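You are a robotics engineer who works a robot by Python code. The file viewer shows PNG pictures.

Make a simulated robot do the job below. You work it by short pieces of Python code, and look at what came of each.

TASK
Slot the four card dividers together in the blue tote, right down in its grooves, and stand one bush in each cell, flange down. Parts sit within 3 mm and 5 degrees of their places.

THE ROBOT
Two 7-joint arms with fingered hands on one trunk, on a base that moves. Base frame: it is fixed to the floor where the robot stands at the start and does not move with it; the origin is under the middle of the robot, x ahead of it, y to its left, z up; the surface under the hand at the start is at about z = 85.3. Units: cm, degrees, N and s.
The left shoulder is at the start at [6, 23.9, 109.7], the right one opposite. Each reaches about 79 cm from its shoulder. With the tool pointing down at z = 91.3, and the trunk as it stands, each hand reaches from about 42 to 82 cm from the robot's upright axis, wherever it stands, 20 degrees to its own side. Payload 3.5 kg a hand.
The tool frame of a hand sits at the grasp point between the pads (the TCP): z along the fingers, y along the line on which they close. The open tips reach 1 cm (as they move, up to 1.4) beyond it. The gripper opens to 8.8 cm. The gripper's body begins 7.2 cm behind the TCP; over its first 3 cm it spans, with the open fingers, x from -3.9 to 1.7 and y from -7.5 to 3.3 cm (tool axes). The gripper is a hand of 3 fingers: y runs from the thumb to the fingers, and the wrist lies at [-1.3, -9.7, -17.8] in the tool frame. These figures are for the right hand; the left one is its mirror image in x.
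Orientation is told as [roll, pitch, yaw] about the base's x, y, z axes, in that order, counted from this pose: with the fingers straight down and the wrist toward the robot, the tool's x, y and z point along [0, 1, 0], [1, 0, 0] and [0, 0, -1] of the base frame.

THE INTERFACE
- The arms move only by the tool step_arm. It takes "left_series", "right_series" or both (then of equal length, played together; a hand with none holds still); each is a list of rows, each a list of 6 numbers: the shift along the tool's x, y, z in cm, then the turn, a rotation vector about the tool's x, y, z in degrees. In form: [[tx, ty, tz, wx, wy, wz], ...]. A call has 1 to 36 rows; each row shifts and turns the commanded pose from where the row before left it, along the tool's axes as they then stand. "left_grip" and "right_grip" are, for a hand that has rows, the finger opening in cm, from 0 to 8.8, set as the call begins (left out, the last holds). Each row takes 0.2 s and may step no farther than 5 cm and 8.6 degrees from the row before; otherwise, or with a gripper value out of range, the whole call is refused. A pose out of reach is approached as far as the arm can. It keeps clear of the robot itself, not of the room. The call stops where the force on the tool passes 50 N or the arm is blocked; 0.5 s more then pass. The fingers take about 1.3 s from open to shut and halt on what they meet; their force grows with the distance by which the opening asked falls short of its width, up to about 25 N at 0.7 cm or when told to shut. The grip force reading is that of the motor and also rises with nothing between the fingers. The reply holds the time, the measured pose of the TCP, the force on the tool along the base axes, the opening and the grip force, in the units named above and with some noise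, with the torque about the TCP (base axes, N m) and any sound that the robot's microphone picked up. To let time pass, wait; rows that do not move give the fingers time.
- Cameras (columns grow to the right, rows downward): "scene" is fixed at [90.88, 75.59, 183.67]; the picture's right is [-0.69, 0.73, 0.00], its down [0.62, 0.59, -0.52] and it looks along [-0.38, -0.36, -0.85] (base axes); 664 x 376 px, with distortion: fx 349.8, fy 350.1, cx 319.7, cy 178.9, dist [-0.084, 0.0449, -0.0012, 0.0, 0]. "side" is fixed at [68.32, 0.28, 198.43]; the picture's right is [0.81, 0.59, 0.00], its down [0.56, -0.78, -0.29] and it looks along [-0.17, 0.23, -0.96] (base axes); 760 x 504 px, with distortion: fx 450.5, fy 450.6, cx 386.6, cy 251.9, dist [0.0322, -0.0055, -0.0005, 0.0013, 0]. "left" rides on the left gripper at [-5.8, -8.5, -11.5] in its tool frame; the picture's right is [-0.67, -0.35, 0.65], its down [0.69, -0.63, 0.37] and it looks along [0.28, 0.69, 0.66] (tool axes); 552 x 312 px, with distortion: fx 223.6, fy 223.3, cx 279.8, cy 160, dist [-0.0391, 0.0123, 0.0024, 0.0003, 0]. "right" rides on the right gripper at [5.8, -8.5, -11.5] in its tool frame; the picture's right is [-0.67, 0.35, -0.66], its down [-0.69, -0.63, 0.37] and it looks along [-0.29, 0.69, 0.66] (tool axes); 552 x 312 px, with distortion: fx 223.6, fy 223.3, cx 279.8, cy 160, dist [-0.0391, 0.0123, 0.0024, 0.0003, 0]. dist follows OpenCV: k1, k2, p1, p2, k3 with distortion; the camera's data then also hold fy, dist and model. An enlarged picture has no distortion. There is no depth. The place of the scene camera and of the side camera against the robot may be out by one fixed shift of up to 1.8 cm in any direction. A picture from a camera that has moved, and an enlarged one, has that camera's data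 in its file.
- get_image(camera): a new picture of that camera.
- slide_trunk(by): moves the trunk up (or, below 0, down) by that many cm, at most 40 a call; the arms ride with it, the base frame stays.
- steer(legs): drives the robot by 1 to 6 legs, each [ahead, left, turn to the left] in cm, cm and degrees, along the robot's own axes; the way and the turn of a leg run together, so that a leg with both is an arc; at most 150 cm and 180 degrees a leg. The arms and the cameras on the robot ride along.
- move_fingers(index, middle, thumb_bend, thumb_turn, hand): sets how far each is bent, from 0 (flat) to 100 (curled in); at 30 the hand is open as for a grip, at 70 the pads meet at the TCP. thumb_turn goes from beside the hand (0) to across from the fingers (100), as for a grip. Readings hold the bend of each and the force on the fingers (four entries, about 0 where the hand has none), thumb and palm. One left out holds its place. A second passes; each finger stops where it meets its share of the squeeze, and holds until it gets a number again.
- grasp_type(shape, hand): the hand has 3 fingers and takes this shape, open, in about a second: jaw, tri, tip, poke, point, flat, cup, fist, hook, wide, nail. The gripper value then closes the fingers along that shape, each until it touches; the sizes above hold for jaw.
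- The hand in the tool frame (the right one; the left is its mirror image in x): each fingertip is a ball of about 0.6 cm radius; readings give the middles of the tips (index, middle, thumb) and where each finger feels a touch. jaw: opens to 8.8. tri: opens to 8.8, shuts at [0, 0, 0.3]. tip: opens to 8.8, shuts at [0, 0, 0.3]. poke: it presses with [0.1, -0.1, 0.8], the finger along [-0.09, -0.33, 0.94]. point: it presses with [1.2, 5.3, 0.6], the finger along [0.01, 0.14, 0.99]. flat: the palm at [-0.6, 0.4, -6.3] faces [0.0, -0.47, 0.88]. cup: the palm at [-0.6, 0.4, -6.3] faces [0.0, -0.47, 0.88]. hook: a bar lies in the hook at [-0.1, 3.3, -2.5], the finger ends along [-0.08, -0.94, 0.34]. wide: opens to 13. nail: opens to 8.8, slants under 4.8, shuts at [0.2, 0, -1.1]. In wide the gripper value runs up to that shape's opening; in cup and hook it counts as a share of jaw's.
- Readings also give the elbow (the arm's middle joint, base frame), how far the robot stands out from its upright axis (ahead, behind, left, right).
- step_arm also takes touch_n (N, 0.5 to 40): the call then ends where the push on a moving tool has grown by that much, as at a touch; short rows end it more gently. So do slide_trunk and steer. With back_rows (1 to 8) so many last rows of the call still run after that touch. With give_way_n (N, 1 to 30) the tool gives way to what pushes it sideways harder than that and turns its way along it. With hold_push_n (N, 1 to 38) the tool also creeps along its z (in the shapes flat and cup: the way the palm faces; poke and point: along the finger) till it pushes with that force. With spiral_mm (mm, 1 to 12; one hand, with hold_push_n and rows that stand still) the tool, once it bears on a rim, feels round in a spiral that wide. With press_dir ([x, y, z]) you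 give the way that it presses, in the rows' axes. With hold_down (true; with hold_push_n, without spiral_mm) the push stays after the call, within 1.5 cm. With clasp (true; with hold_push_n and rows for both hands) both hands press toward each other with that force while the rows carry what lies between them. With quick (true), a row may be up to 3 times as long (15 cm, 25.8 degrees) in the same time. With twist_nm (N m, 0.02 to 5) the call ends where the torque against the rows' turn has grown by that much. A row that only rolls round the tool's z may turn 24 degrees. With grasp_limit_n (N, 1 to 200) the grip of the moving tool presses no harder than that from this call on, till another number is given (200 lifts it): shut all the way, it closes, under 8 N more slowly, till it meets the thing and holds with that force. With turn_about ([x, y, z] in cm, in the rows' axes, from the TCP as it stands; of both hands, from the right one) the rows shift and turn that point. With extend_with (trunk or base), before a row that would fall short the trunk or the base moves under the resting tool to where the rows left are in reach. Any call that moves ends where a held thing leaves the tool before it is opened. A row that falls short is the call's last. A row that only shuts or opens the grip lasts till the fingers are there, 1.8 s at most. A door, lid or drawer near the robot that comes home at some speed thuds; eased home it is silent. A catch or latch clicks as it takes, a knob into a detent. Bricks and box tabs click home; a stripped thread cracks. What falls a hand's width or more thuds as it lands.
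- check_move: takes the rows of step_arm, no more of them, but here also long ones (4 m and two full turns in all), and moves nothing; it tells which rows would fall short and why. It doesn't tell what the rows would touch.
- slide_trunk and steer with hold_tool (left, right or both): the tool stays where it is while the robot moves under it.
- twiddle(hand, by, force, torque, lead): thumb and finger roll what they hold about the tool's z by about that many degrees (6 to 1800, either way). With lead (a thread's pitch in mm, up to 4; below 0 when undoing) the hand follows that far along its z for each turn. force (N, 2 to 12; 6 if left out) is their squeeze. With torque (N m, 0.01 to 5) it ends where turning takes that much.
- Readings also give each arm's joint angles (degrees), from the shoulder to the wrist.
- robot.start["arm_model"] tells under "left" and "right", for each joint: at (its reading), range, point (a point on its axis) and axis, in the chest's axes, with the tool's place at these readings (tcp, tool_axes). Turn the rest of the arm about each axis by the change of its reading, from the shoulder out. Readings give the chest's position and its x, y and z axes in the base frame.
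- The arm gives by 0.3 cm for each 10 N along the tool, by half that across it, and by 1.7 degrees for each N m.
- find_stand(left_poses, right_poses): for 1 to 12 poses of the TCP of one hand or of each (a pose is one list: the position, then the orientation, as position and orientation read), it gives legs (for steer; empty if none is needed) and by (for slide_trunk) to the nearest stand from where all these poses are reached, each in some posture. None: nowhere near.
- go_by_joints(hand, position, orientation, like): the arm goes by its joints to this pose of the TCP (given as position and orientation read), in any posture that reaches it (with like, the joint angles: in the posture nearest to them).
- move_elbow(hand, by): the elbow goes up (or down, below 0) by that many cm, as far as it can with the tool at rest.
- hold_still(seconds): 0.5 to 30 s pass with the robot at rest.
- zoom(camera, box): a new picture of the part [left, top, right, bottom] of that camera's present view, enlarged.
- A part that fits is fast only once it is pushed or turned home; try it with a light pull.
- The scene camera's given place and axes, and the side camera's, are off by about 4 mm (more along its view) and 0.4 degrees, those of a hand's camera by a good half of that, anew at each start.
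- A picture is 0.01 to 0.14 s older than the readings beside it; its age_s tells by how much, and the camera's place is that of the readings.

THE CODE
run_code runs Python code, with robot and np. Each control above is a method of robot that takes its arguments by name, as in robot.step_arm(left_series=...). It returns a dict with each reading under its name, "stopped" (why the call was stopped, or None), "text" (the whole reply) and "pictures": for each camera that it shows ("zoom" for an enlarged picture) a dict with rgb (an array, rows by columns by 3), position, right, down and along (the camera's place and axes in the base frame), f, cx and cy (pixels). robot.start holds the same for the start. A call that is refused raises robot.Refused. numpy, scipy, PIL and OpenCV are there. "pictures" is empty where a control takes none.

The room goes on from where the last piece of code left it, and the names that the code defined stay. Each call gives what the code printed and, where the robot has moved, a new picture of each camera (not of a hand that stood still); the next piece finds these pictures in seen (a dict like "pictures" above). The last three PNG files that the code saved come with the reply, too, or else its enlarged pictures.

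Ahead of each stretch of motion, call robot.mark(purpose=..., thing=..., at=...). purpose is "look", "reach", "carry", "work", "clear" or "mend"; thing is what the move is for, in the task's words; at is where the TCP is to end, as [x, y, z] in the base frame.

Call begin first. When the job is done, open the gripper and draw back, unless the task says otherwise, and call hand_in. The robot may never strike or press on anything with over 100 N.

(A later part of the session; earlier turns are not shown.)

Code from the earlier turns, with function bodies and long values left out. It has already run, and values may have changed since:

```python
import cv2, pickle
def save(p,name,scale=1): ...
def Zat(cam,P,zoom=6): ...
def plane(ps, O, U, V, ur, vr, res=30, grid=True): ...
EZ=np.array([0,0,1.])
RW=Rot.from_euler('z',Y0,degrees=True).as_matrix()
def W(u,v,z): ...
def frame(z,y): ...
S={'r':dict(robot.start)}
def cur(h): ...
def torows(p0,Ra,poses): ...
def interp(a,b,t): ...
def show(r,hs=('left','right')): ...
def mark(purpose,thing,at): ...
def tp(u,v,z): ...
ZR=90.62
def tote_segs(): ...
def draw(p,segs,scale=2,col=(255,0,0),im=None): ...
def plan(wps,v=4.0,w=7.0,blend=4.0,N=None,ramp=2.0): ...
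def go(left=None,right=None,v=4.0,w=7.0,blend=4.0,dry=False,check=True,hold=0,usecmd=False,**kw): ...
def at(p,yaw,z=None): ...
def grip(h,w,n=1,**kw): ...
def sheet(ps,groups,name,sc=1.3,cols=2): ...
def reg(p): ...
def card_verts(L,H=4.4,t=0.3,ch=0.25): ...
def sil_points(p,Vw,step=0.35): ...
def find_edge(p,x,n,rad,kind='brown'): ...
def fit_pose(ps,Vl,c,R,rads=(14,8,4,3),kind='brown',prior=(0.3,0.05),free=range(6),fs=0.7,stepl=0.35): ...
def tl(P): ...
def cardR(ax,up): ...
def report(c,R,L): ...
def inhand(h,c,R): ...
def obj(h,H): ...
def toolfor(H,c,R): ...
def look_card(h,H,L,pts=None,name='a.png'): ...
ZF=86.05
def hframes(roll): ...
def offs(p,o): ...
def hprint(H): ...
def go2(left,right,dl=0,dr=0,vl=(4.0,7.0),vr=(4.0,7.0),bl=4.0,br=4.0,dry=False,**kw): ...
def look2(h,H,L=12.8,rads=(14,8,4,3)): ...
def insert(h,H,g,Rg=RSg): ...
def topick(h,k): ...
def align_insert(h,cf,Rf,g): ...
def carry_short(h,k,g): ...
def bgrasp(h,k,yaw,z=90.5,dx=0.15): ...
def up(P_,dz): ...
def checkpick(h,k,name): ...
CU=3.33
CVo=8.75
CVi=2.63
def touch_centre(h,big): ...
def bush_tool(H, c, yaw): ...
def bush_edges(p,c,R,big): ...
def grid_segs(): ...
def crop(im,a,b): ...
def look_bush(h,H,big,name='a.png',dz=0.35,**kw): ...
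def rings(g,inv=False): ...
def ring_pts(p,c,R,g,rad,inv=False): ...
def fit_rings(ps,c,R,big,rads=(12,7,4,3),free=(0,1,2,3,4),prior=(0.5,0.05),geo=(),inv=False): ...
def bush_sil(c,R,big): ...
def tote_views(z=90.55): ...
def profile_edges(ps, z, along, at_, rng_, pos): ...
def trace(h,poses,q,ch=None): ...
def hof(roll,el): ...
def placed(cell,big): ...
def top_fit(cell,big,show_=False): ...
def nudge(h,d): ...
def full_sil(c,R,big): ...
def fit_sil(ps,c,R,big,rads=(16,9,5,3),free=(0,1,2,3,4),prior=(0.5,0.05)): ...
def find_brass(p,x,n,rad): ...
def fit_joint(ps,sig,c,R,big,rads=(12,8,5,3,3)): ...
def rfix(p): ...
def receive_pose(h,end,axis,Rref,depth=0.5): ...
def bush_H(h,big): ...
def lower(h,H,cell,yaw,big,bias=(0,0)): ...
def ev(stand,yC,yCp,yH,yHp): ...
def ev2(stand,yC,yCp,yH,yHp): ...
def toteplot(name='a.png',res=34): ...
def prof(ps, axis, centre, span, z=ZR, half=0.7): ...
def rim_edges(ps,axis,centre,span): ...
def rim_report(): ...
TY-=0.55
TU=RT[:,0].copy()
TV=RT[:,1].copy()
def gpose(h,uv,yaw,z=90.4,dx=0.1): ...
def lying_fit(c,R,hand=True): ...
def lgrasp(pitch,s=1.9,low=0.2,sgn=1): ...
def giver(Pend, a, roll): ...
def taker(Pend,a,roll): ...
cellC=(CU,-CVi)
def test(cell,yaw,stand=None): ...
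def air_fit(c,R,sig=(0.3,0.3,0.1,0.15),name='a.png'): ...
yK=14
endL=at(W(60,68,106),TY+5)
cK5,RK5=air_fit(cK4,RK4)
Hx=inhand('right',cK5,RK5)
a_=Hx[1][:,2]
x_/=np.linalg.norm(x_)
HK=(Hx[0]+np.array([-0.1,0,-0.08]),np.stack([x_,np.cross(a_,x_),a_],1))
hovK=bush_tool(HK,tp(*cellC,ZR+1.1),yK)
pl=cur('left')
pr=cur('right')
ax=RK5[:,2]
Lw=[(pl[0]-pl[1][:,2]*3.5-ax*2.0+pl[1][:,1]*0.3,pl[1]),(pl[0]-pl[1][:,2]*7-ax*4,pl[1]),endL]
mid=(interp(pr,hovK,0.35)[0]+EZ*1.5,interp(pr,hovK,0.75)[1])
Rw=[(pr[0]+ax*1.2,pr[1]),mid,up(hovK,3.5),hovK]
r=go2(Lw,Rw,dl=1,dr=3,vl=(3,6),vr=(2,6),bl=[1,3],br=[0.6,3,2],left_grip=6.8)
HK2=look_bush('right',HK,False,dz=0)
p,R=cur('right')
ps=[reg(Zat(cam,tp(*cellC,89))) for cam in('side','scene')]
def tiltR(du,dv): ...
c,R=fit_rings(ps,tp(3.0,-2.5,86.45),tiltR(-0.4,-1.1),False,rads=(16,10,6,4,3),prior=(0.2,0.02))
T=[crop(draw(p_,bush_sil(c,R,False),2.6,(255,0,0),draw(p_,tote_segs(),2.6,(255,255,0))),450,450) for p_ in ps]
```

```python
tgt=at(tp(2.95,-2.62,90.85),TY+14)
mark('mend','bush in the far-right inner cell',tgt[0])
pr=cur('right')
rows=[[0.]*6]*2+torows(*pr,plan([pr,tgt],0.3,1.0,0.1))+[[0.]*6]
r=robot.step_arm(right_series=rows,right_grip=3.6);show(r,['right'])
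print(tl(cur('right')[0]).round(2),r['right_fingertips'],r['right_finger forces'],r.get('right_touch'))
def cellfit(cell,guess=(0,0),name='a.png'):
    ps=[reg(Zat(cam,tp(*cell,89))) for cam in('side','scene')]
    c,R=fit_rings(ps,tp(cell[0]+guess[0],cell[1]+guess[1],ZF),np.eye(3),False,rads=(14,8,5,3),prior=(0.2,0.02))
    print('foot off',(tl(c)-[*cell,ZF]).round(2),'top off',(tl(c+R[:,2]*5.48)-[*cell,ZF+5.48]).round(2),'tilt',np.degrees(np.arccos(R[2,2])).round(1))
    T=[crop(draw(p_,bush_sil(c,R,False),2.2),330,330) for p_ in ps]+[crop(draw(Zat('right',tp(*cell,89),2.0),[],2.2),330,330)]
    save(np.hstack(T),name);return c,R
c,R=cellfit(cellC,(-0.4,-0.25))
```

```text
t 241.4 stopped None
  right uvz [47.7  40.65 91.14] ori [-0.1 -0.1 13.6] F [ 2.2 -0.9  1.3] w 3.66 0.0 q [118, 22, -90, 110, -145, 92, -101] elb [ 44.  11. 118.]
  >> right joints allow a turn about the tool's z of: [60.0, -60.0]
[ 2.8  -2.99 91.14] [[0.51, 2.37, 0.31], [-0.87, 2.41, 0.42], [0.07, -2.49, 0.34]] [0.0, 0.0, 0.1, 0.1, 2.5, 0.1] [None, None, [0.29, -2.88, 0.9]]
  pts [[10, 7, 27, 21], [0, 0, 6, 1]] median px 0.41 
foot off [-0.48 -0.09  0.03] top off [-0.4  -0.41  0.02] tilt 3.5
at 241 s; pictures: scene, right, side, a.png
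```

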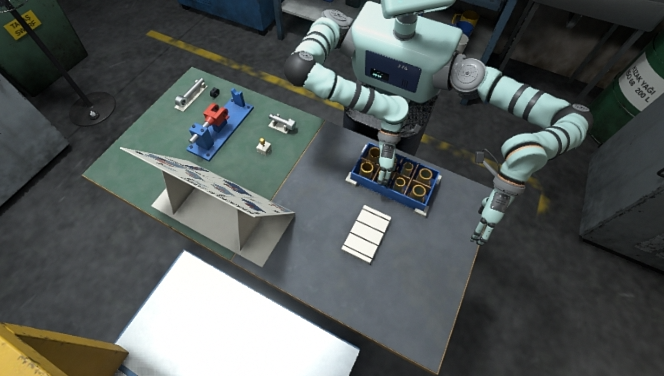

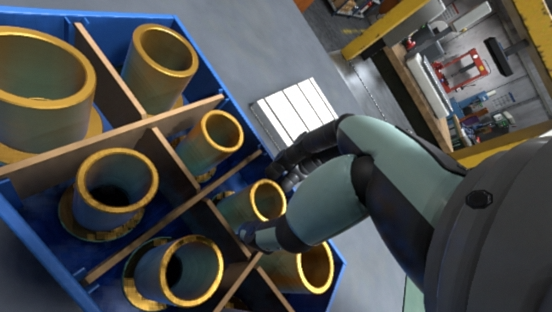

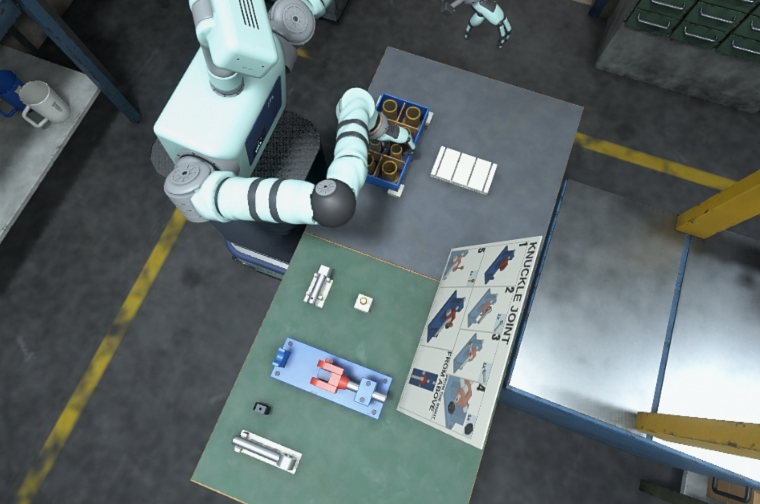

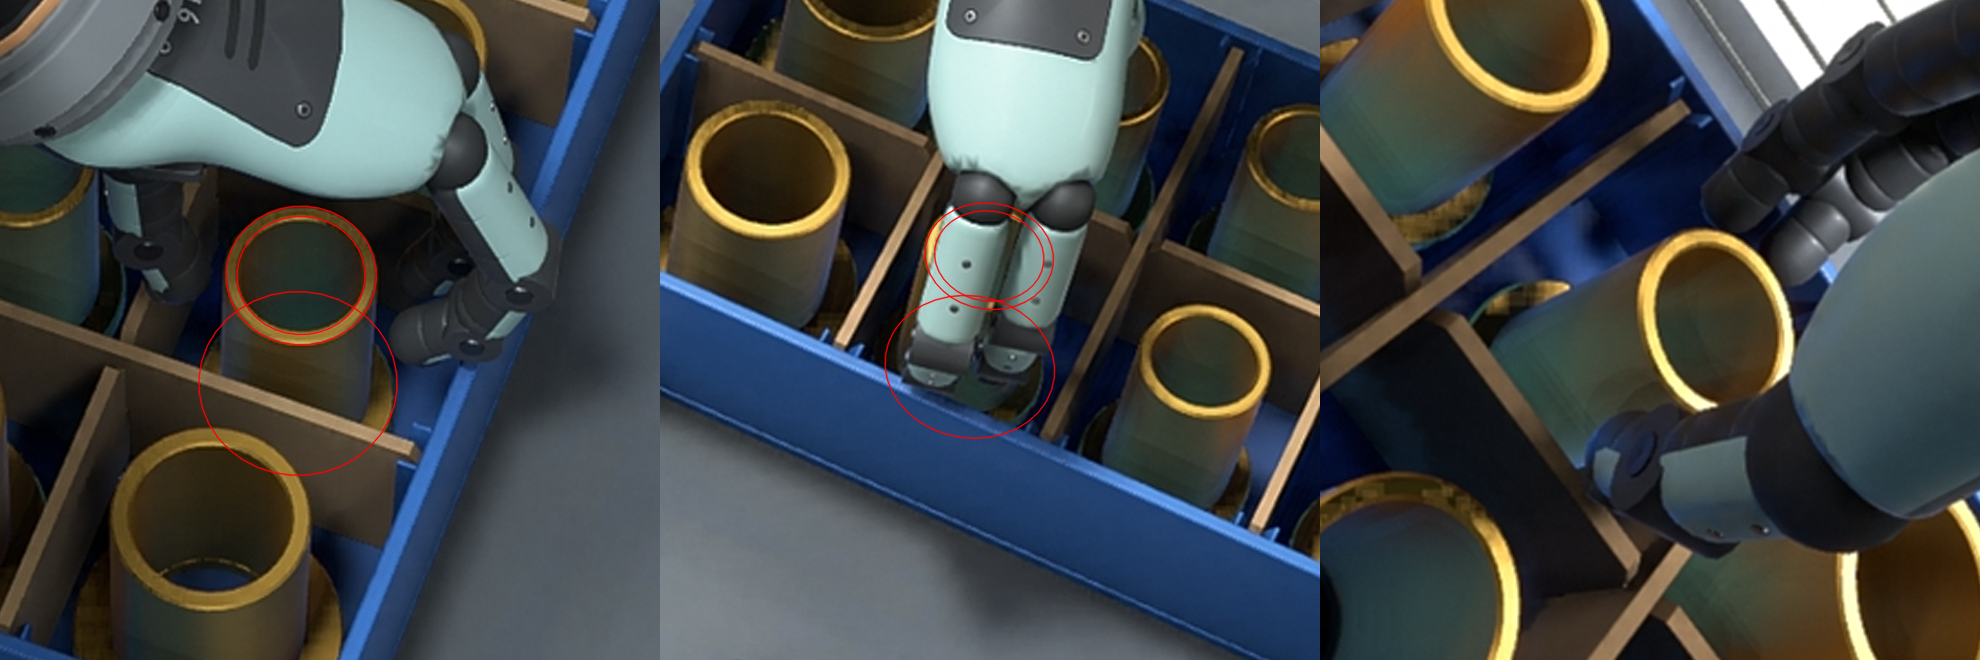

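```python
d=top_fit(cellC,False)
ph=rfix(Zat('right',tp(*cellC,89),2.0))
ch_,Rh_=fit_rings([ph],tp(cellC[0]+d[0],cellC[1]+d[1],ZF-0.33),np.eye(3),False,free=(0,1,2),rads=(16,9,5,3),prior=(0.1,0.05));print('hand cam',(tl(ch_)-[*cellC,0]).round(2),'in tool',inhand('right',ch_,Rh_)[0].round(2))
```

```text
pts [[6, 4, 31, 24], [0, 0, 6, 1]] median px 0.47 
  top ring off [-0.39 -0.44]
  pts [[4, 0, 49, 43]] median px 0.23 
hand cam [-0.48 -0.32 85.67] in tool [0.04 0.04 5.47]
at 241 s; pictures: 751_zoom.png, 752_zoom.png, 754_zoom.png
```

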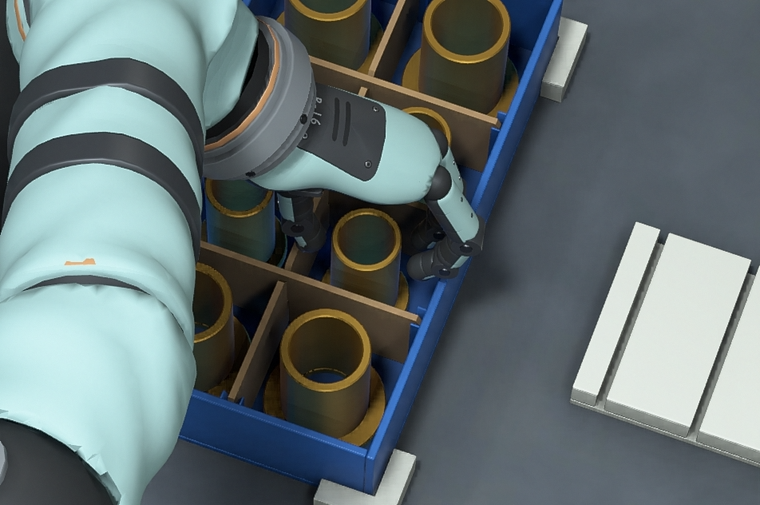

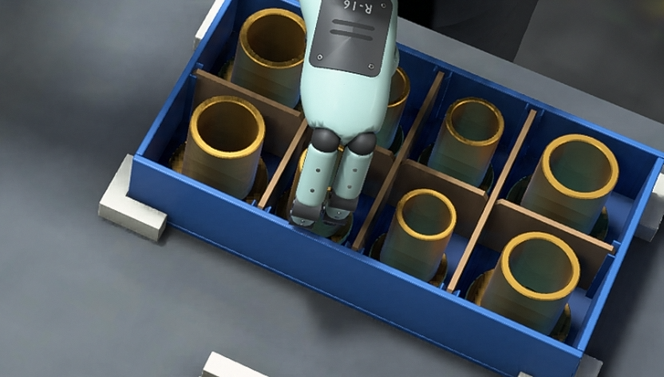

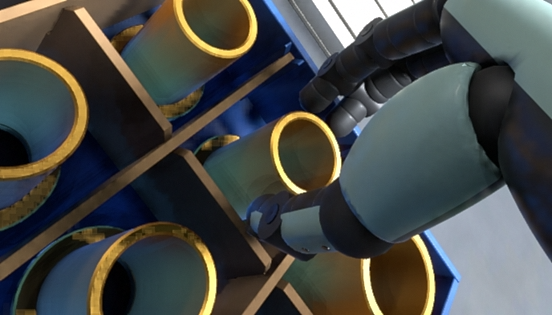

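```python
mark('mend','bush in the far-right inner cell',cur('right')[0]-EZ*0.4)
r=robot.step_arm(right_series=[[0.03,0.04,0.1,0,0,0],[0.05,0.04,0.27,0,0,0]],right_grip=3.0,grasp_limit_n=10);show(r,['right'])
print(tl(cur('right')[0]).round(2),r['right_fingertips'],r['right_finger forces'],r.get('right_touch'))
if max(r['right_finger forces'])<4 and 90.5<cur('right')[0][2]<90.95:
    r=grip('right',0,grasp_limit_n=10);print(r.get('right_touch'))
    d=top_fit(cellC,False)
```

```text
t 242.9 stopped None
  right uvz [47.85 40.94 90.56] ori [-0.1 -0.1 13.6] F [-0.6  0.7 -0.3] w 2.86 0.8 q [118, 21, -91, 109, -146, 92, -100] elb [ 44.  11. 118.]
  >> right joints allow a turn about the tool's z of: [60.0, -60.0]
[ 2.96 -2.7  90.56] [[0.52, 2.0, 0.27], [-0.87, 2.01, 0.35], [0.0, -2.05, 0.16]] [0.0, 0.2, 0.0, 0.1, 0.4, 0.1] [None, None, [-0.09, -1.53, 0.16]]
t 243.6 stopped None
  right uvz [47.84 40.96 90.55] ori [-0.1 -0.1 13.6] F [-0.6  0.6 -0.2] w 2.59 7.4 q [118, 21, -91, 109, -146, 92, -100] elb [ 44.  11. 118.]
  >> right joints allow a turn about the tool's z of: [60.0, -60.0]
   tips [[0.54, 1.77, 0.33], [-0.96, 1.86, 0.24], [-0.02, -1.89, 0.24]] ff [2.7, 2.0, 0.1, 0.1, 5.2, 0.1]
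[[0.39, 1.39, 0.22], [-0.76, 1.47, 0.19], [-0.05, -1.41, 0.22]]
  pts [[7, 9, 31, 24], [0, 0, 11, 6]] median px 0.55 
  top ring off [-0.11 -0.39]
at 244 s; pictures: scene, right, side, 757_zoom.png, 758_zoom.png
```

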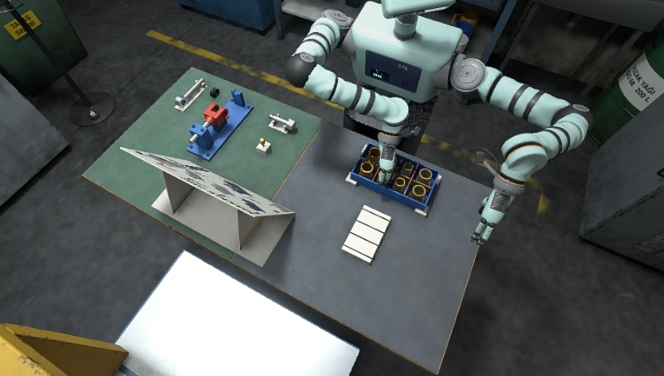

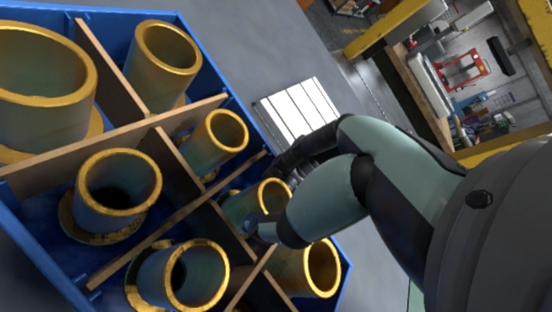

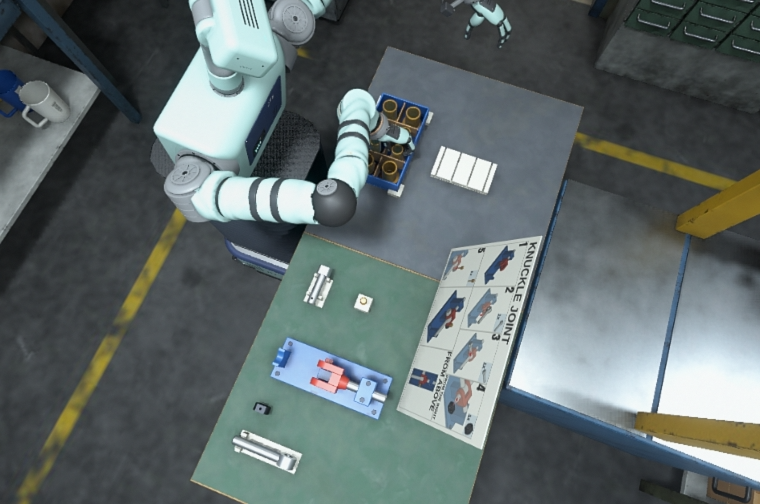

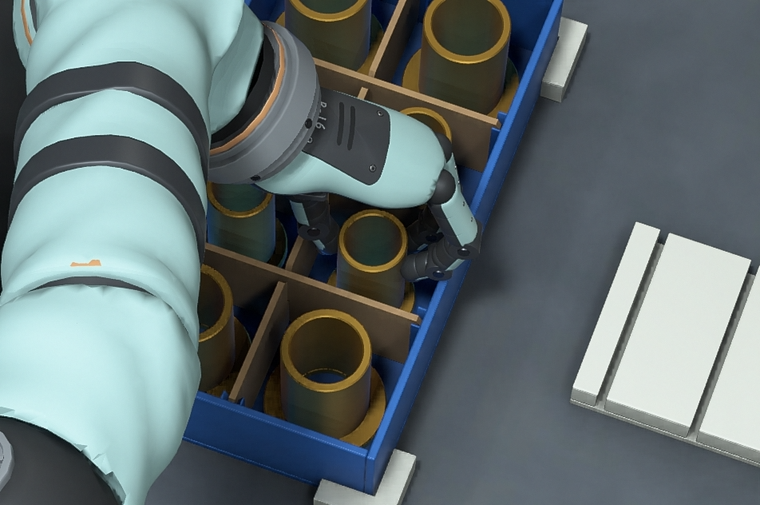

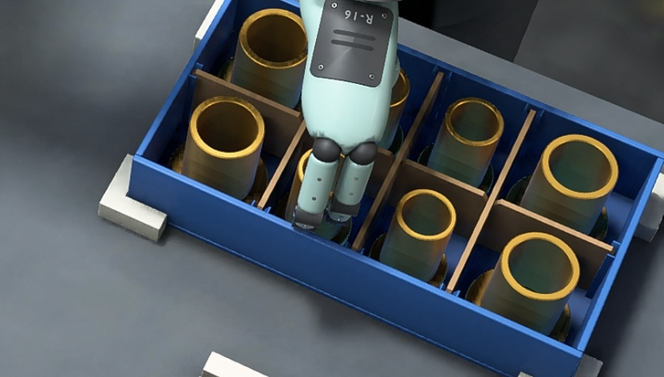

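```python
c,R=cellfit(cellC,(-0.2,-0.38))
ps=[reg(Zat(cam,tp(*cellC,89))) for cam in('side','scene')]
ims=[plane(ps[0],tp(*cellC,z),-TV,TU,(-3.5,3.5),(-3.5,3.5),res=90) for z in(ZF+0.45,ZF+5.48)]
for im,rs in zip(ims,([2.1,1.52],[1.52,1.22])):
    for r_ in rs: cv2.circle(im,(315,315),int(r_*90),(255,0,0),1)
save(np.hstack(ims),'b.png')
```

```text
pts [[10, 8, 31, 21], [0, 0, 12, 7]] median px 0.41 
foot off [-0.2  -0.14 -0.01] top off [-0.12 -0.36 -0.02] tilt 2.5
at 244 s; pictures: a.png, b.png
```

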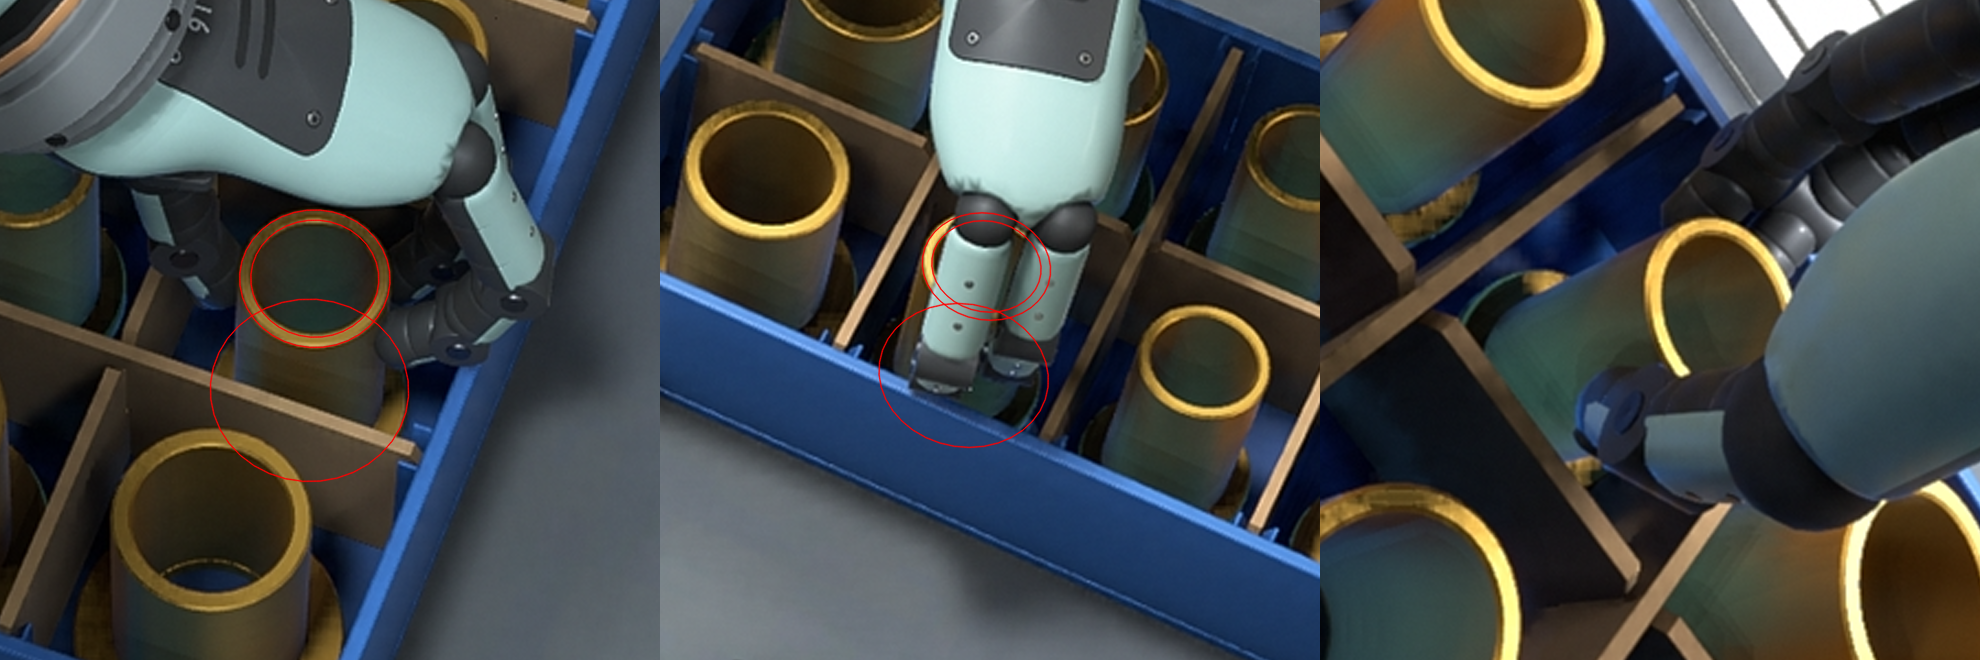

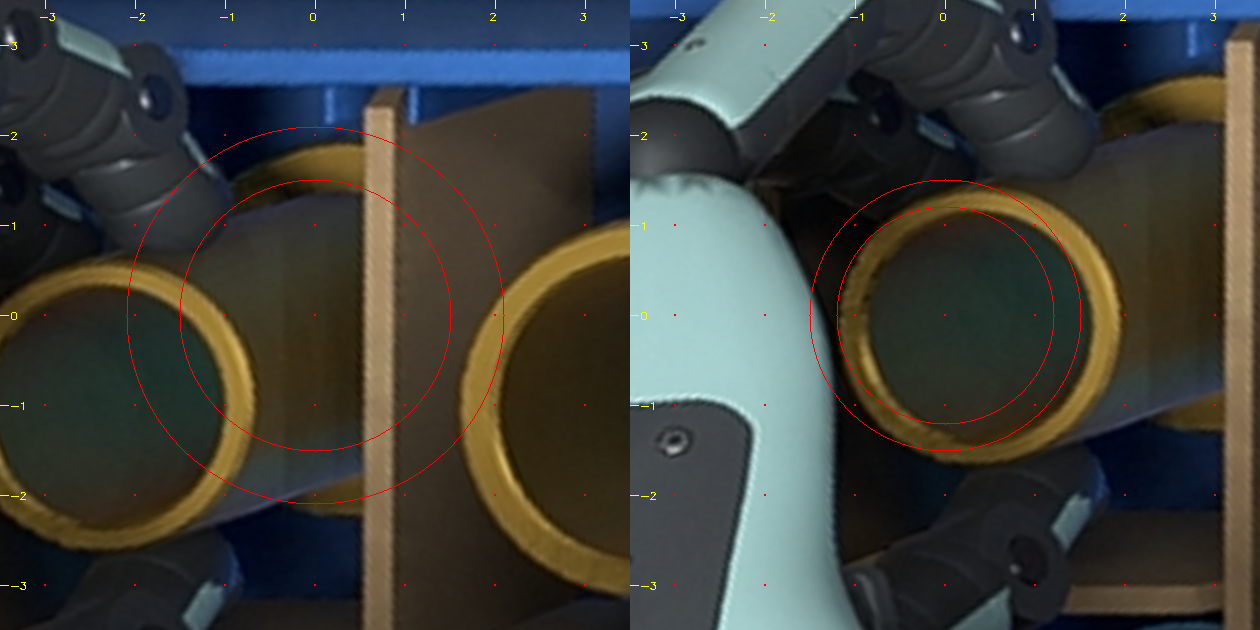

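```python
pr=cur('right');dd=TU*0.14+TV*0.33
mark('mend','bush in the far-right inner cell',pr[0]+dd)
poses=[(pr[0]+EZ*0.15,pr[1]),(pr[0]+EZ*0.3+dd*0.25,pr[1]),(pr[0]+EZ*0.3+dd*0.7,pr[1]),(pr[0]+EZ*0.2+dd,pr[1]),(pr[0]+dd+EZ*0.02,pr[1])]
r=robot.step_arm(right_series=torows(*pr,poses));show(r,['right'])
print(tl(cur('right')[0]).round(2),r['right_fingertips'],r['right_finger forces'],r.get('right_touch'))
def cellplot(cell,big=False,name='b.png'):
    ps=[reg(Zat(cam,tp(*cell,89))) for cam in('side','scene')];rr=([2.1,1.52],[1.52,1.22])
    ims=[]
    for p_ in ps:
        for z,rs in zip((ZF+0.45,ZF+5.48),rr):
            im=plane(p_,tp(*cell,z),-TV,TU,(-3,3),(-3,3),res=80)
            for r_ in rs: cv2.circle(im,(240,240),int(r_*80),(255,0,0),1)
            ims.append(im)
    save(np.hstack(ims),name)
d=top_fit(cellC,False);cellplot(cellC)
```

```text
t 245.0 stopped None
  right uvz [47.92 41.1  90.55] ori [-0.1 -0.2 13.6] F [-0.9 -0.1 -0.5] w 2.31 9.8 q [118, 20, -91, 108, -146, 92, -100] elb [ 44.  11. 118.]
  >> right joints allow a turn about the tool's z of: [60.0, -60.0]
[ 3.02 -2.54 90.55] [[0.47, 1.66, 0.25], [-0.96, 1.86, 0.24], [-0.03, -1.76, 0.25]] [5.1, 3.7, 0.1, 0.0, 8.5, 0.0] [[0.31, 1.42, 0.29], [-0.91, 1.45, 0.29], [-0.11, -1.41, 0.2]]
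  pts [[11, 6, 34, 26], [0, 0, 13, 8]] median px 0.5 
  top ring off [-0.04 -0.17]
at 245 s; pictures: scene, side, b.png
```

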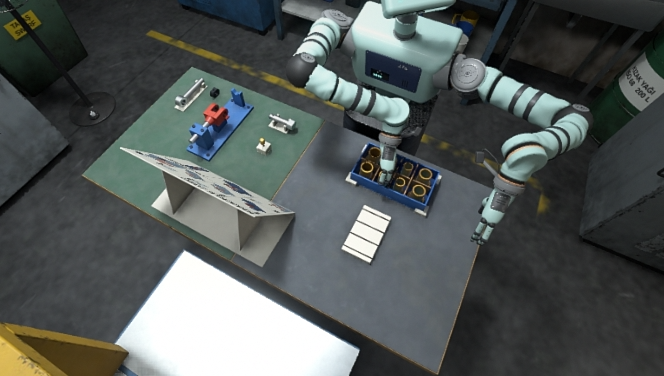

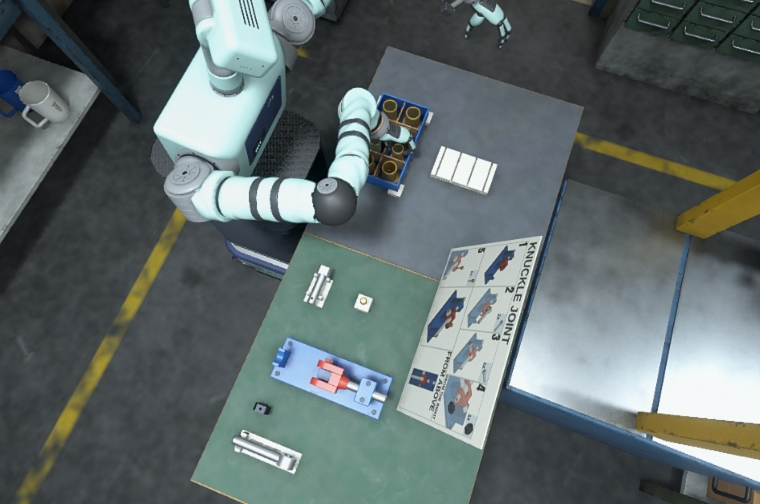

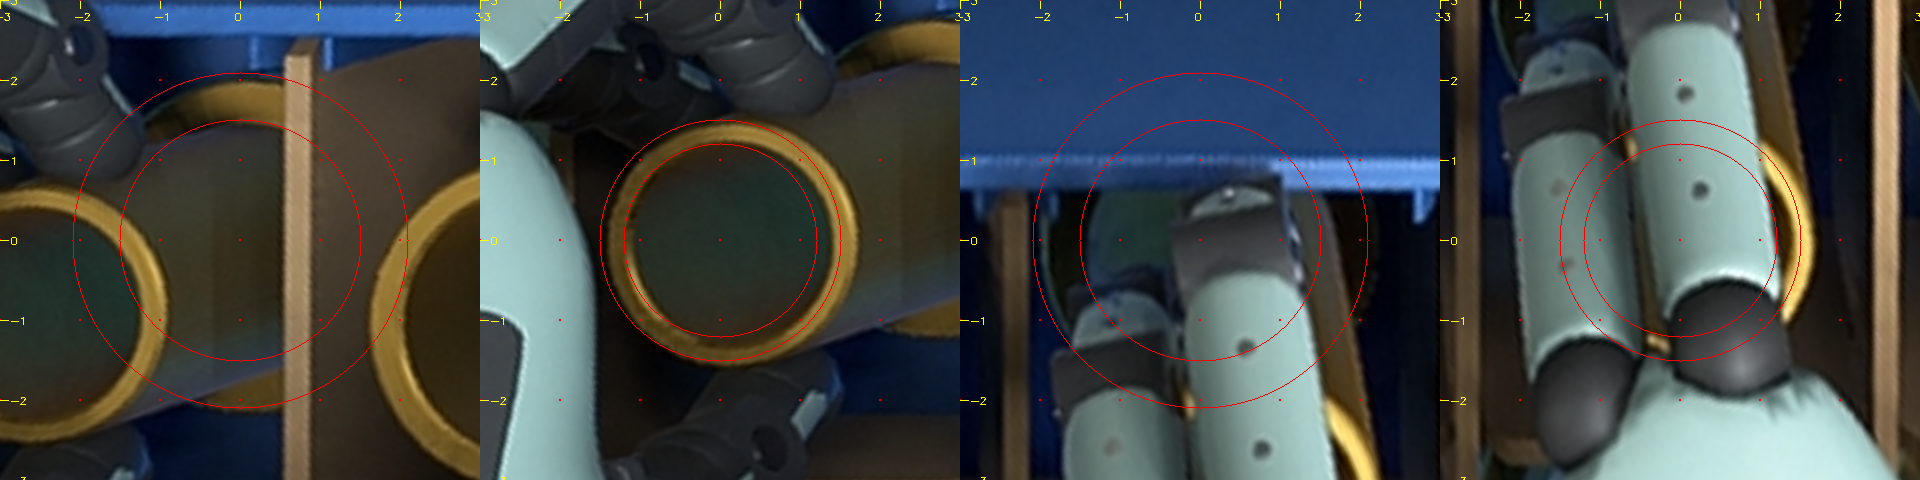

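```python
mark('clear','bush in the far-right inner cell',cur('right')[0]+EZ*8)
r=grip('right',3.2)
d=top_fit(cellC,False);cellplot(cellC)
pr=cur('right');endR=at(W(54,8,108),TY-10)
Rw=[up(pr,2),up(pr,9),endR]
print(trace('right',Rw,S['r']['right_joint angles']))
go(right=Rw,v=3,w=5,blend=[0.2,4],dry=True)
```

```text
t 246.0 stopped None
  right uvz [47.9  41.09 90.59] ori [-0.1 -0.2 13.6] F [-0.6  0.3  0.8] w 3.01 0.1 q [118, 20, -90, 108, -146, 92, -101] elb [ 44.  11. 118.]
  >> right joints allow a turn about the tool's z of: [60.0, -60.0]
   tips [[0.49, 2.12, 0.41], [-1.0, 2.21, 0.32], [0.03, -2.18, 0.3]] ff [0.1, 0.4, 0.1, 0.0, 0.1, 0.0]
  pts [[12, 6, 35, 27], [0, 0, 14, 10]] median px 0.47 
  top ring off [-0.05 -0.18]
([array([ 119.11337024,   21.70008061,  -88.91450197,  108.05461074, -143.31161097,   92.38915733, -102.5688007 ]), array([ 125.4595021 ,   25.59426781,  -83.3086392 ,  106.81165543, -135.09827358,   95.1323598 , -109.66733914]), array([ 125.24584402,   83.66363849,  -86.02208936,  124.87805316, -126.26305878,   98.29224684, -130.7079398 ])], 119, 0.0, 17, 7)
CHECK 17 rows: every row is in reach
at 246 s; pictures: scene, right, side, b.png
```

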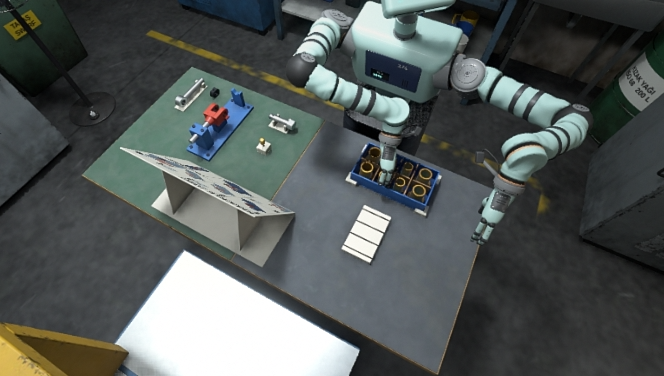

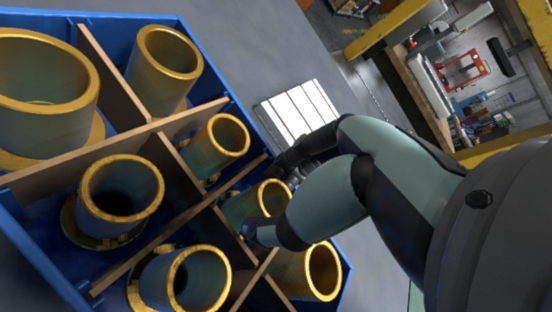

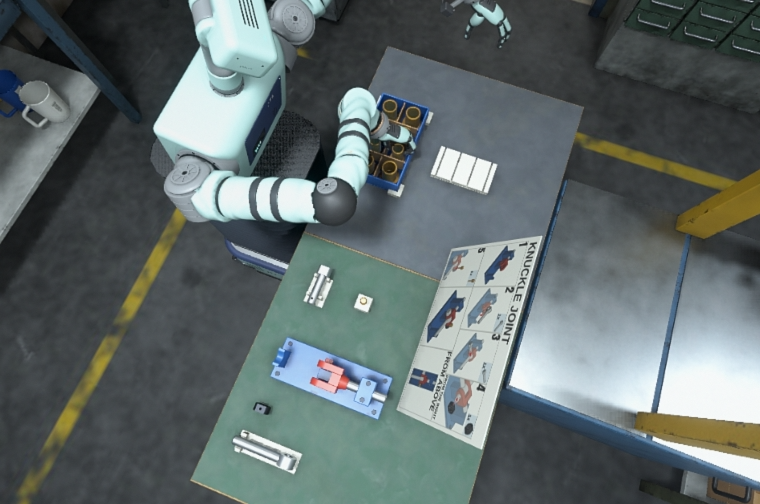

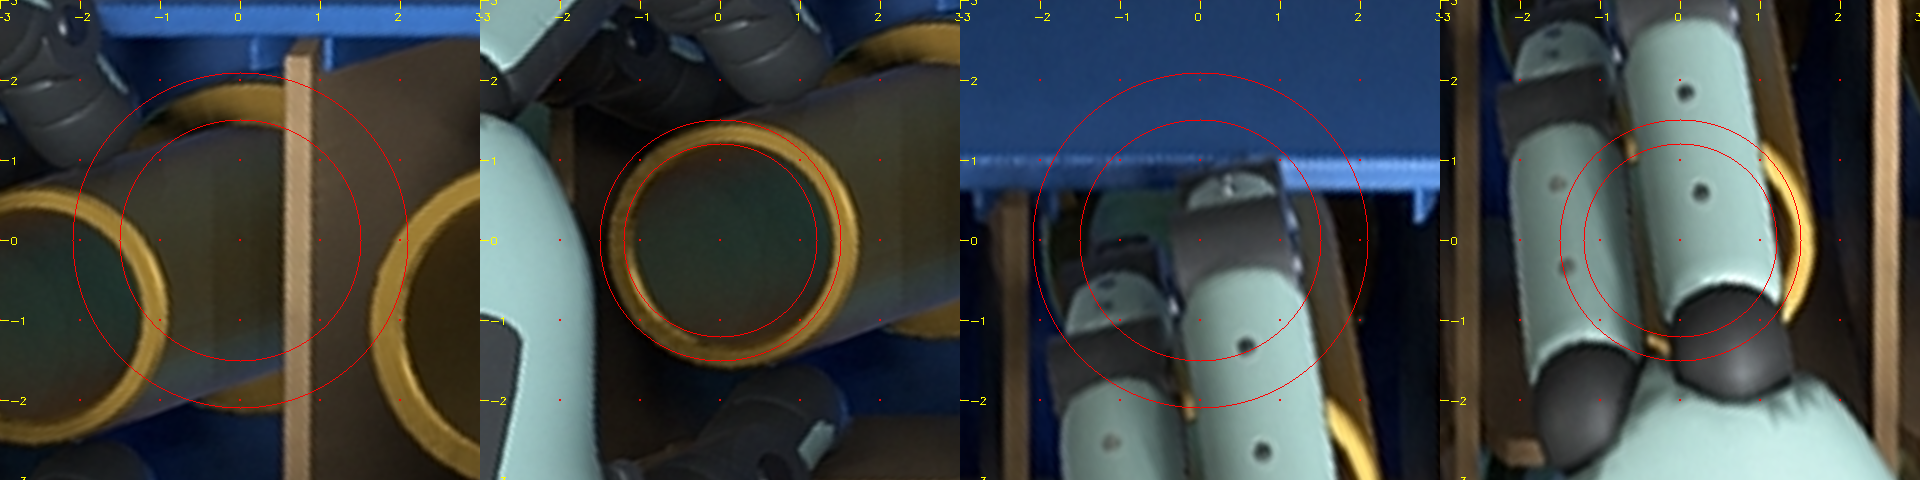

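```python
pr=cur('right');endR=at(W(53,2,108),TY-20)
mark('clear','tote',endR[0])
r=go(right=[up(pr,3.0)],v=1.0,w=3)
r=go(right=[up(pr,9),endR],v=3.5,w=5,blend=4,right_grip=6.8)
A_,B_=rim_report()
save(plane(A_,tp(0,0,ZR),-TV,TU,(-13.5,13.5),(-8,8),res=60,grid=False),'a.png')
save(plane(B_,tp(0,0,ZR),-TV,TU,(-13.5,13.5),(-8,8),res=60,grid=False),'b.png')
for su in(-1,1):
    for cv,big in((CVo,True),(CVi,False),(-CVi,False),(-CVo,True)):
        placed((su*CU,cv),big)
```

```text
t 247.3 stopped None
  right uvz [47.78 41.16 93.62] ori [-0.1 -0.1 13.6] F [ 0.4  0.2 -0.7] w 3.04 0.0 q [121, 22, -88, 108, -142, 93, -103] elb [ 44.  10. 120.]
  >> right joints allow a turn about the tool's z of: [50.0, -60.0]
t 251.3 stopped None
  right uvz [ 53.13   1.66 107.81] ori [  0.    0.1 -20.3] F [-0.5  0.9  0.1] w 6.98 0.0 q [124, 92, -87, 127, -130, 103, -131] elb [ 26. -20. 123.]
  >> right joints allow a turn about the tool's z of: [310.0, -40.0]
side
  u -6.6 [(-7.23, -6.51, 6.1, 8.7), (-6.87, -6.51, 9.8, 9.2), (-6.88, -6.52, 9.8, 9.4), (-6.88, -6.52, 10.1, 9.9)]
  u 6.75 [(6.5, 6.86, 9.4, 7.7), (6.49, 6.86, 10.5, 7.9), (6.51, 6.86, 7.7, 7.5), (6.49, 6.86, 9.8, 8.0)]
  v -12.27 [(-12.53, -12.15, 4.2, 12.8), (-12.52, -12.16, 4.5, 11.0)]
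  v 12.27 [(12.08, 12.42, 7.0, 7.9), (12.09, 12.45, 6.9, 7.7)]
scene
  u -6.6 [(-6.86, -6.51, 6.2, 7.8), (-6.87, -6.51, 6.5, 8.0), (-6.88, -6.52, 6.5, 8.1), (-6.88, -6.53, 6.1, 8.5)]
  u 6.75 [(6.51, 6.87, 11.4, 6.5), (6.5, 6.87, 11.3, 6.3), (6.49, 6.86, 11.5, 6.4), (6.48, 6.85, 11.0, 6.4)]
  v -12.27 [(-12.5, -12.14, 8.1, 10.9), (-12.9, -12.14, 6.7, 10.3)]
  v 12.27 [(12.04, 12.41, 7.2, 12.1), (12.06, 12.4, 7.1, 9.7)]
  pts [[7, 5, 60, 55], [2, 3, 60, 46]] median px 0.64 
  placed [-3.3   8.58 86.05] off [ 0.03 -0.17]
  pts [[12, 3, 60, 60], [7, 4, 60, 56]] median px 0.42 
  placed [-3.35  2.7  86.07] off [-0.02  0.07]
  pts [[12, 3, 60, 59], [7, 3, 60, 60]] median px 0.37 
  placed [-3.29 -2.61 86.08] off [0.04 0.02]
  pts [[8, 8, 60, 50], [4, 1, 60, 60]] median px 0.36 
  placed [-3.37 -8.75 86.05] off [-0.04 -0.  ]
  pts [[9, 10, 60, 60], [1, 0, 60, 42]] median px 0.58 
  placed [ 3.36  8.79 86.04] off [0.03 0.04]
  pts [[10, 2, 60, 60], [1, 0, 60, 49]] median px 0.38 
  placed [ 3.24  2.54 86.06] off [-0.09 -0.09]
  pts [[17, 6, 60, 58], [1, 0, 60, 55]] median px 0.4 
  placed [ 3.27 -2.79 86.06] off [-0.06 -0.16]
  pts [[19, 7, 60, 48], [4, 0, 60, 60]] median px 0.33 
  placed [ 3.15 -8.75 86.03] off [-0.18  0.  ]
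at 251 s; pictures: scene, right, side, a.png, b.png
```

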